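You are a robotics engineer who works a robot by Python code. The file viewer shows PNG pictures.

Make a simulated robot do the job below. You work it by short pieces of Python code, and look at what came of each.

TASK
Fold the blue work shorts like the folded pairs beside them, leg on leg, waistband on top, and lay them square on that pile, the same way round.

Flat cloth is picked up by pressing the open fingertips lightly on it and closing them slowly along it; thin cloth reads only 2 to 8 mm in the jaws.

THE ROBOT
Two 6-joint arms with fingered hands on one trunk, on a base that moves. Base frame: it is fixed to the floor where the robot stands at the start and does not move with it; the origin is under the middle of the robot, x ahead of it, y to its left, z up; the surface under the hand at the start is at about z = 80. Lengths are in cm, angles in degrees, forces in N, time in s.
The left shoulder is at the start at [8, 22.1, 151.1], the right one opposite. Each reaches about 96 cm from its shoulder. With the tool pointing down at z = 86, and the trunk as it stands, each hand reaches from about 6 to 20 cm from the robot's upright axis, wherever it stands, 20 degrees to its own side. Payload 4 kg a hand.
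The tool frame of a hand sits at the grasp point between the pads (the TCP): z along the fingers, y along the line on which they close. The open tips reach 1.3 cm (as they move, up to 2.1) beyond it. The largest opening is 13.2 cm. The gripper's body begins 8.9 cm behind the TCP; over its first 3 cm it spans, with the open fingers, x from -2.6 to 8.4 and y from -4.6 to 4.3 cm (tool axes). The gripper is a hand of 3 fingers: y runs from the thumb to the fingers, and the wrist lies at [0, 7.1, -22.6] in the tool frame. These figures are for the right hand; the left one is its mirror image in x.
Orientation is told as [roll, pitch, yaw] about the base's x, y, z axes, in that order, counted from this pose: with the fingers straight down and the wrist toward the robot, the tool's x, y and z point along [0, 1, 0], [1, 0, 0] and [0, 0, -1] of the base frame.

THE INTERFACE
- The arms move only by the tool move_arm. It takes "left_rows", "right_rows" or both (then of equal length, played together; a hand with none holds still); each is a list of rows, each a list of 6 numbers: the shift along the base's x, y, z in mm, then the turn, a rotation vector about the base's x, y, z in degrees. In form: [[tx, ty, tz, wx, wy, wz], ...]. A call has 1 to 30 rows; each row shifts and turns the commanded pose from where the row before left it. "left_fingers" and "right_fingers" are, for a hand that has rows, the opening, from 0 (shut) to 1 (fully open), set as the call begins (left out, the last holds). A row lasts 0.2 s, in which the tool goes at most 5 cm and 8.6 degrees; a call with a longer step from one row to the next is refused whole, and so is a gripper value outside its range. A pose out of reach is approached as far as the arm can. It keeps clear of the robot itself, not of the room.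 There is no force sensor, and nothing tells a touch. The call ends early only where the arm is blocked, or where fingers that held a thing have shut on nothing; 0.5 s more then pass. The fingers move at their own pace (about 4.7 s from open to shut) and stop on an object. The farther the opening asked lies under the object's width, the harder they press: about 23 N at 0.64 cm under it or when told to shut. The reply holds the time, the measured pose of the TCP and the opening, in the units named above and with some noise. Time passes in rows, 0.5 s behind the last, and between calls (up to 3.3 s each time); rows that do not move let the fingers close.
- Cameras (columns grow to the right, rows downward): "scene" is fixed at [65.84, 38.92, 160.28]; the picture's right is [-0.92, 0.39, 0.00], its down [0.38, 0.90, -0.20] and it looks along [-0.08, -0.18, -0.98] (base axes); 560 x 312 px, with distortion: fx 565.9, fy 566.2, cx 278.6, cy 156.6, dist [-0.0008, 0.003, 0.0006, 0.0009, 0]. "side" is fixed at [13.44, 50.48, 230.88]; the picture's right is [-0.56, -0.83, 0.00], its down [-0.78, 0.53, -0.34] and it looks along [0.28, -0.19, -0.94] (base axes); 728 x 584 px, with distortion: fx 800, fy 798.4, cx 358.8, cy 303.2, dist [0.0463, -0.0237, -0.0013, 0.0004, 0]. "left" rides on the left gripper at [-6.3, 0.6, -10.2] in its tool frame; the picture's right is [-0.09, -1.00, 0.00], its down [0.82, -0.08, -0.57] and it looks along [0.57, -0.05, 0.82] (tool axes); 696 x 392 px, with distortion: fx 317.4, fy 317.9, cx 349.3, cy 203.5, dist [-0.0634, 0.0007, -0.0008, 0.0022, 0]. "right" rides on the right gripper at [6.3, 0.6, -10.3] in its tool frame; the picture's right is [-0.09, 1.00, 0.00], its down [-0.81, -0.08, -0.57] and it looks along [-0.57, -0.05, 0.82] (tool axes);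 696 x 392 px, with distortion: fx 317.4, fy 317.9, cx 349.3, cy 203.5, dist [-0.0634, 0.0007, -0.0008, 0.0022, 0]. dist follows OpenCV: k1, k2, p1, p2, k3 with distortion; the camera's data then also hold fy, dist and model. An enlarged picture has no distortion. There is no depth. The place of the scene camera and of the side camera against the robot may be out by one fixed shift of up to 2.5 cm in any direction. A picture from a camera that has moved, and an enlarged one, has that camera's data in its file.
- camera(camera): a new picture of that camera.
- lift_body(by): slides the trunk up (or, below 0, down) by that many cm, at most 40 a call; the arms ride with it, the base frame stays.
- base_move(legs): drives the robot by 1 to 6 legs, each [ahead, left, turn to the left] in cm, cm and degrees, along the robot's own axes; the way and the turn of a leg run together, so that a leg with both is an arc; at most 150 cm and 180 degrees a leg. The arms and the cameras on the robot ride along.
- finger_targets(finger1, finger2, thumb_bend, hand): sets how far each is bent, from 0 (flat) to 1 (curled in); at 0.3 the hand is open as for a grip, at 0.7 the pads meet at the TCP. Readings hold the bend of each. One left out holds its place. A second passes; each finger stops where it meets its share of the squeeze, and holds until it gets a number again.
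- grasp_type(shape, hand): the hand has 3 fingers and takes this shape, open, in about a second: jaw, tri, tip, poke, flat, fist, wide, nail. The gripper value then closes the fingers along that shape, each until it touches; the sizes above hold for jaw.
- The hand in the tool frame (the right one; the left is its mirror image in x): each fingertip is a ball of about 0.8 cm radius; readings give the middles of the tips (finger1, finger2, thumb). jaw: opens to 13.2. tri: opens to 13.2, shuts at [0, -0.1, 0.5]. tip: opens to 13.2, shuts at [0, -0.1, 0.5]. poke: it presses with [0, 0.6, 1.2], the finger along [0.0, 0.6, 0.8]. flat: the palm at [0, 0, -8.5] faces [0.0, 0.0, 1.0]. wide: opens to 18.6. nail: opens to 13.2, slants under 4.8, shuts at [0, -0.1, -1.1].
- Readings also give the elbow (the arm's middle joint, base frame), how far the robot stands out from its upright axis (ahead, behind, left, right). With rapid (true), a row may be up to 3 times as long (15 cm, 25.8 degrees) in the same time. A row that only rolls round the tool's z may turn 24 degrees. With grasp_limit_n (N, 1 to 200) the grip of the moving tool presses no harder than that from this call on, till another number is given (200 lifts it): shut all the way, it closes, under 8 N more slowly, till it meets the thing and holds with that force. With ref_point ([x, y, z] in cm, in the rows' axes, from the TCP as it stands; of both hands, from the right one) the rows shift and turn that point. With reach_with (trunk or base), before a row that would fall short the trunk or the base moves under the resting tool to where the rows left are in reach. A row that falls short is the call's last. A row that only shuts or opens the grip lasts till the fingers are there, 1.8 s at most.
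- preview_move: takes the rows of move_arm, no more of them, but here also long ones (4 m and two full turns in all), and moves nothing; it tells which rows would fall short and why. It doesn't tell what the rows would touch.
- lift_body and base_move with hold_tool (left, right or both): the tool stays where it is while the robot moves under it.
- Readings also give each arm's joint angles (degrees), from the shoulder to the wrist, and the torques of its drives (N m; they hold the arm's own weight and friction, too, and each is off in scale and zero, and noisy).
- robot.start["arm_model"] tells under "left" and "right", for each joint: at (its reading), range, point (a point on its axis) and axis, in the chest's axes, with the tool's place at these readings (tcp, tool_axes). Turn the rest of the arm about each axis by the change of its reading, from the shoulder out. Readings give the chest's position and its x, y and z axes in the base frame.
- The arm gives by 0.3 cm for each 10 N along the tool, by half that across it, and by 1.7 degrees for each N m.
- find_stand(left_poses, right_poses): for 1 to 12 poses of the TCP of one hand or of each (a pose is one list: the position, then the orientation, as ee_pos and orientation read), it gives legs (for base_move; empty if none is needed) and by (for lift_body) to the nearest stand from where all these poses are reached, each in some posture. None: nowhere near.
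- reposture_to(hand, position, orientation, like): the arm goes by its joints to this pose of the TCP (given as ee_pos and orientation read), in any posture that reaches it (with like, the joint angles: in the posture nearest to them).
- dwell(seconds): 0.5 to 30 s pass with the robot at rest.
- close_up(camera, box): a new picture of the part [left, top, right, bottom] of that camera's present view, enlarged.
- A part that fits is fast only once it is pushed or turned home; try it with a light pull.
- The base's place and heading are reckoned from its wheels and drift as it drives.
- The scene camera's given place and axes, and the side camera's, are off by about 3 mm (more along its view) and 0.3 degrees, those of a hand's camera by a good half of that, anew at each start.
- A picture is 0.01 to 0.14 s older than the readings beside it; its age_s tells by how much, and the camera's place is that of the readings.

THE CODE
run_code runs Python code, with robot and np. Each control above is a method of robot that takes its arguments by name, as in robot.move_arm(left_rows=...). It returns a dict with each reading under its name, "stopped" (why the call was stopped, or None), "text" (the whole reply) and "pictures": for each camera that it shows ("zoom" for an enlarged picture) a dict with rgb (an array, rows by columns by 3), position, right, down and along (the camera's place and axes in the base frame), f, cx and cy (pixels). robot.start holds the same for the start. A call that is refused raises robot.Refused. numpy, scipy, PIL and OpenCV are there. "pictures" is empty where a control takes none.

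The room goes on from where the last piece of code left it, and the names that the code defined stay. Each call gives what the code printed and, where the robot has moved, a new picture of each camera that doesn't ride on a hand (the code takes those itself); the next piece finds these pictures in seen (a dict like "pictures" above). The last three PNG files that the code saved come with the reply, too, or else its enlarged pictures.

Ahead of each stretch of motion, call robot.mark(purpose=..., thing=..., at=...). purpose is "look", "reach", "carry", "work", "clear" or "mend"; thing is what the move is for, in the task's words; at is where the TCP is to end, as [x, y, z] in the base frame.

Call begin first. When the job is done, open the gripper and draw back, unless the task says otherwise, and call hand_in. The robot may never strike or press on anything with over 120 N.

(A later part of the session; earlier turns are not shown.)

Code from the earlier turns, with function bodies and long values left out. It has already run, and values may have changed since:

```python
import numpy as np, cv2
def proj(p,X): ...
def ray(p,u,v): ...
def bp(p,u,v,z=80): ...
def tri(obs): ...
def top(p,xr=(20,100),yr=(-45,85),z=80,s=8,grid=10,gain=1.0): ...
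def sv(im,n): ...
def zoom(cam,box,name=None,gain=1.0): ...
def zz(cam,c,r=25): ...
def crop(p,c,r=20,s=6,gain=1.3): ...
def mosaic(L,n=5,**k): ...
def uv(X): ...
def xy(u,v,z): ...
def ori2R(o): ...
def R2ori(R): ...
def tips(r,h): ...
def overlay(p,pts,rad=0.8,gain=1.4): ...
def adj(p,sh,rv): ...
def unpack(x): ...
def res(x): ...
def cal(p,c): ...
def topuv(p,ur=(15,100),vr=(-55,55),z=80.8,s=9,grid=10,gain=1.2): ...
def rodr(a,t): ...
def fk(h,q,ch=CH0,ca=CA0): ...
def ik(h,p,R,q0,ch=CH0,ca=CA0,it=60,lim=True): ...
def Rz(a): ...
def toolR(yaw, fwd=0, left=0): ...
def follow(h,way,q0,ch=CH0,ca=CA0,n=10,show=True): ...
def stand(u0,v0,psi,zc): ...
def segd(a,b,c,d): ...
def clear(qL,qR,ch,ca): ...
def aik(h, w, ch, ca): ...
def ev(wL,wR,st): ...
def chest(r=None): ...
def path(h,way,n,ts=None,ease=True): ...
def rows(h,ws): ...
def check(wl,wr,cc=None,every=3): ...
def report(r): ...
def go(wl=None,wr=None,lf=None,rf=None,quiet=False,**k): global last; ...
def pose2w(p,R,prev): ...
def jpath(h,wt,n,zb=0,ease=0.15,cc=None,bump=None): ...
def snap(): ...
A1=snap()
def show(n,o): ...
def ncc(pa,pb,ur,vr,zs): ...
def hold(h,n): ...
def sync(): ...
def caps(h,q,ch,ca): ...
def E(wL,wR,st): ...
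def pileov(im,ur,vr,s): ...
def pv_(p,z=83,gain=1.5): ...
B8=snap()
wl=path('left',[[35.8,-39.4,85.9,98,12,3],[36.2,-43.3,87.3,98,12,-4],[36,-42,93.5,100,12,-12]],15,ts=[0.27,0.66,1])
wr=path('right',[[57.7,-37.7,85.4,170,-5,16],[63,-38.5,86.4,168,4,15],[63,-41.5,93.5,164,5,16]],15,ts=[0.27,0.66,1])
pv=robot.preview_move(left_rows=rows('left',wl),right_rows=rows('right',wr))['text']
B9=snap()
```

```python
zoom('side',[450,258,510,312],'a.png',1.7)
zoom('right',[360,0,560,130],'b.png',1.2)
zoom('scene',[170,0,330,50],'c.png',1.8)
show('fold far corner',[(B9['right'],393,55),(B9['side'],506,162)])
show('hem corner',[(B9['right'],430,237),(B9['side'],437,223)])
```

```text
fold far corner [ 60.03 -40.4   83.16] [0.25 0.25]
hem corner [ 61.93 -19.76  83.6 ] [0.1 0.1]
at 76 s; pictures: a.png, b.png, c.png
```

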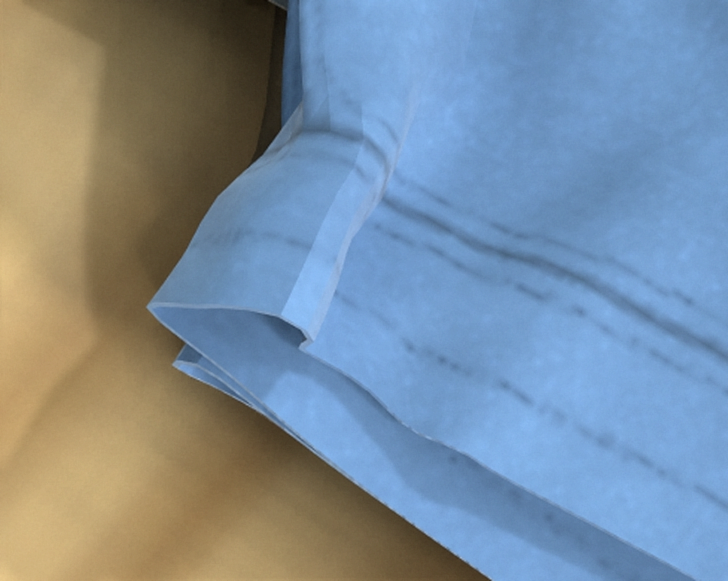

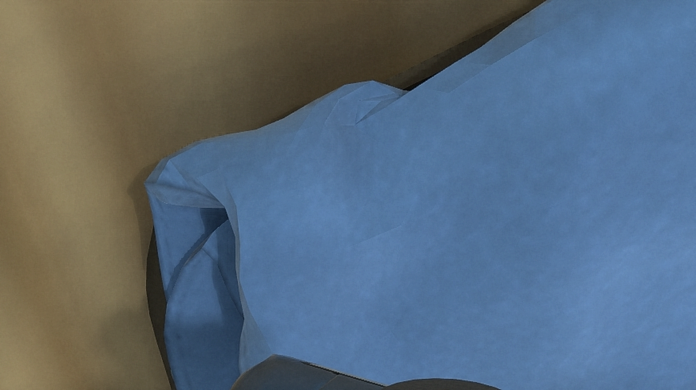

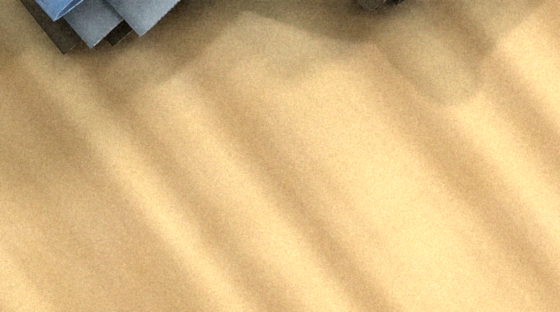

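```python
wl=path('left',[[22,-30,106,105,14,-12]],14)
wr=path('right',[[52,-50,107,160,8,10]],14)
check(wl,wr,every=4)
pv=robot.preview_move(left_rows=rows('left',wl),right_rows=rows('right',wr))['text']
assert 'every row is in reach' in pv
robot.mark(purpose='clear',thing='hands away from the pile',at=xy(52,-50,107).round(1).tolist())
r=go(wl,wr,lf=1,rf=1)
F=snap()
sv(np.hstack([pv_(A1['side'],z=82.3),pv_(F['side'],z=84)]),'a.png')
sv(np.vstack([F['left']['rgb'],F['right']['rgb']]),'b.png')
sv(np.vstack([cv2.resize(A1['scene']['rgb'][:40,160:300],None,fx=5,fy=5),cv2.resize(F['scene']['rgb'][:40,160:300],None,fx=5,fy=5)]),'c.png')
```

```text
0 [-41.   7.  86.  39. -52. 118.] [   3.   26.   62.   -3.  -45. -151.] [0. 0.] clr 7.7
4 [-41.  -1. 101.  36. -56. 124.] [   5.   20.   78.   -4.  -54. -152.] [0. 0.] clr 8.6
8 [-40. -11. 118.  33. -62. 129.] [   7.   14.   95.   -5.  -64. -154.] [0. 0.] clr 10.9
12 [-38. -18. 130.  32. -65. 132.] [   9.   10.  105.   -5.  -71. -156.] [0. 0.] clr 12.6
13 [-38. -19. 132.  32. -65. 132.] [   9.   10.  107.   -5.  -72. -156.] [0. 0.] clr 13.0
left max step 21.3 0.5
right max step 18.5 0.7
every row is in reach
left fingertips at the last pose, as now bent (base frame): [[28.5, -19.7, 104.8], [26.5, -21.0, 104.4], [31.0, -26.4, 106.6]]
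right fingertips at the last pose, as now bent (base frame): [[59.7, -35.3, 106.1], [59.9, -33.0, 106.6], [67.0, -34.9, 106.9]]
t 80.5 stopped None chest [-2.6, -31.3, 152.7]
left [ 21.89 -30.16 106.02] err [-0.11 -0.16  0.02] [ 0.1 -0.1 -0.1] w 13.05 bend [0.3, 0.3, 0.31] tipz [102.99 102.64 106.8 ] 
   q [-39.3, -19.5, 0.0, 131.9, 30.9, -64.9, 132.7] tq [-0.77, 4.03, -0.09, 6.01, 0.28, 0.64, 0.31]
right [ 51.86 -50.05 107.12] err [-0.14 -0.05  0.12] [0.2 0.2 0.1] w 13.19 bend [0.29, 0.3, 0.3] tipz [104.94 105.6  106.38] 
   q [9.8, 9.4, 0.0, 108.0, -4.4, -72.3, -157.0] tq [-1.97, 14.3, 0.11, 7.49, 0.1, 0.63, 0.01]
at 81 s; pictures: scene, side, a.png, b.png, c.png
```

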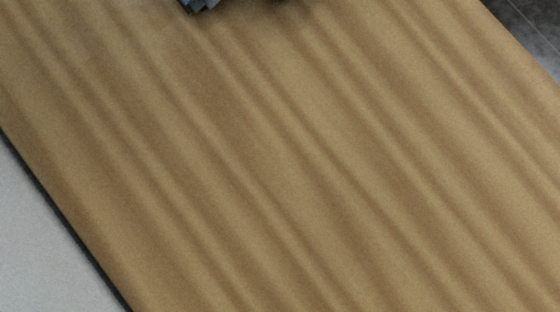

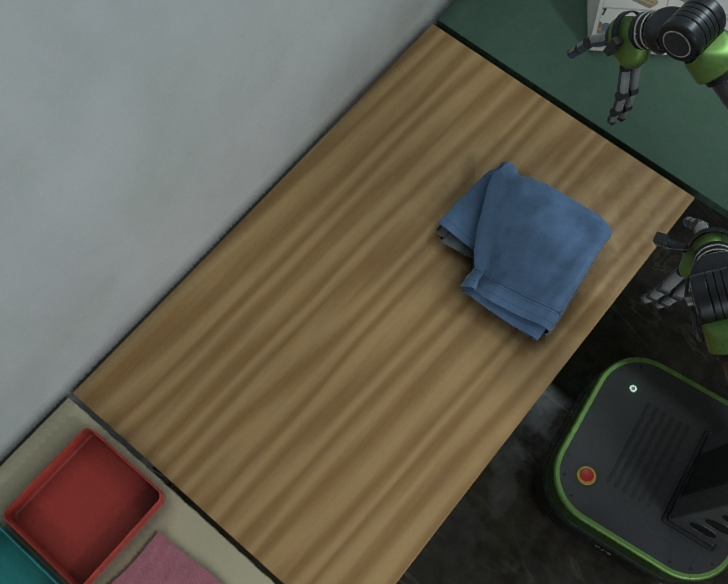

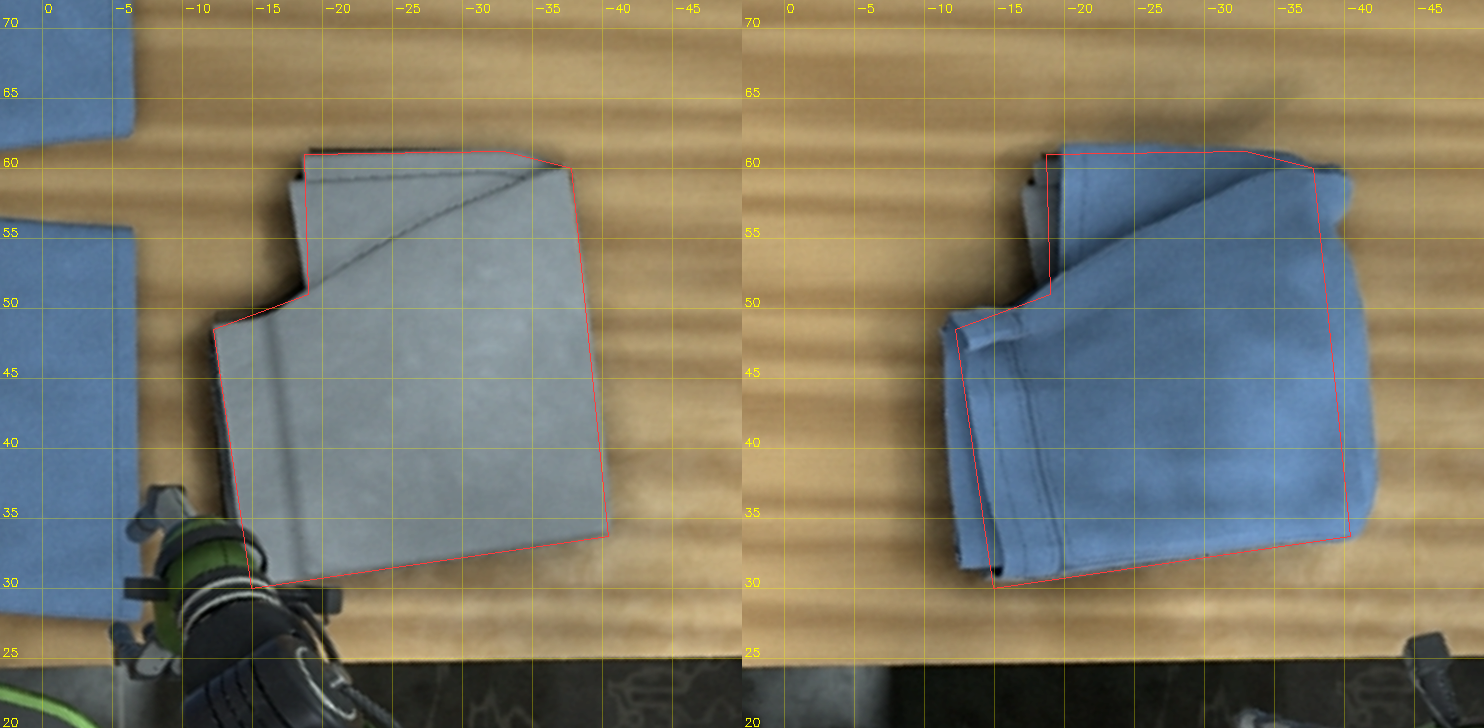

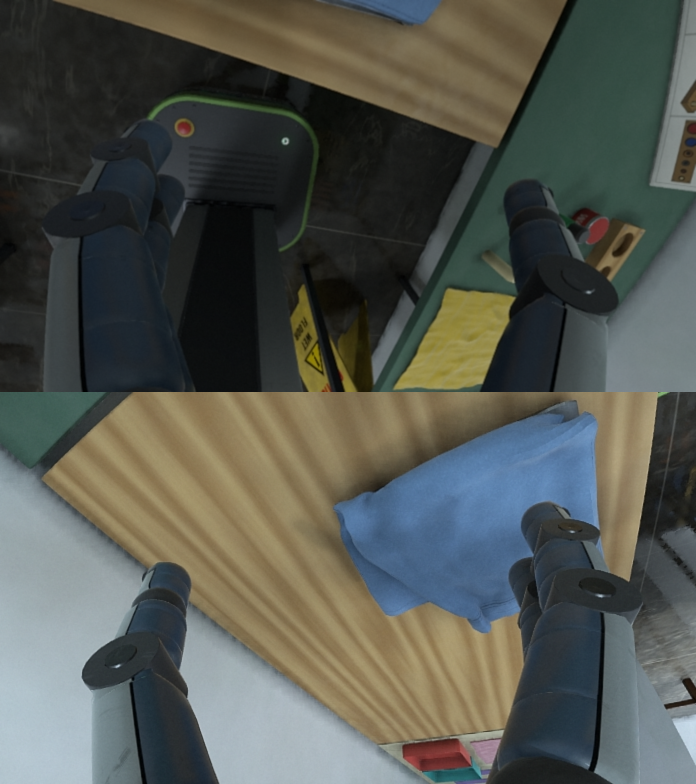

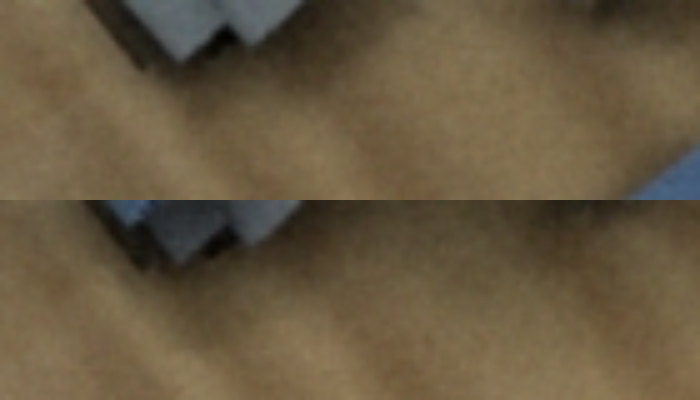

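```python
zoom('side',[420,150,630,350],'a.png',1.6)
zoom('left',[220,200,460,392],'b.png',2.0)
zoom('right',[310,0,620,250],'c.png',1.1)
```

```text
at 81 s; pictures: a.png, b.png, c.png
```

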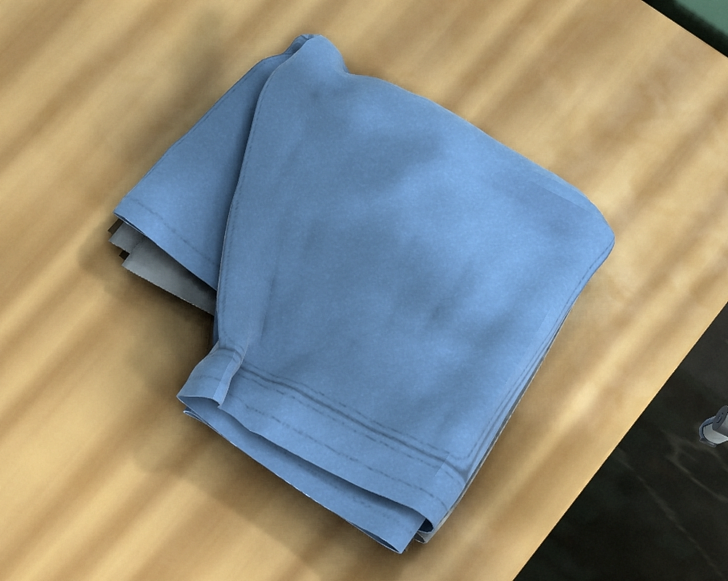

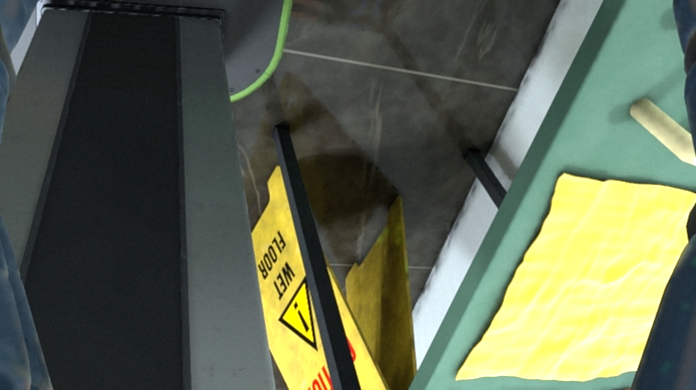

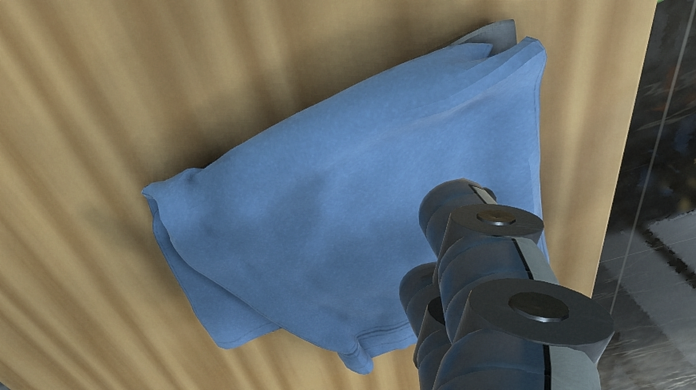

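Request:
hand_in()

```text
Handed in.
```

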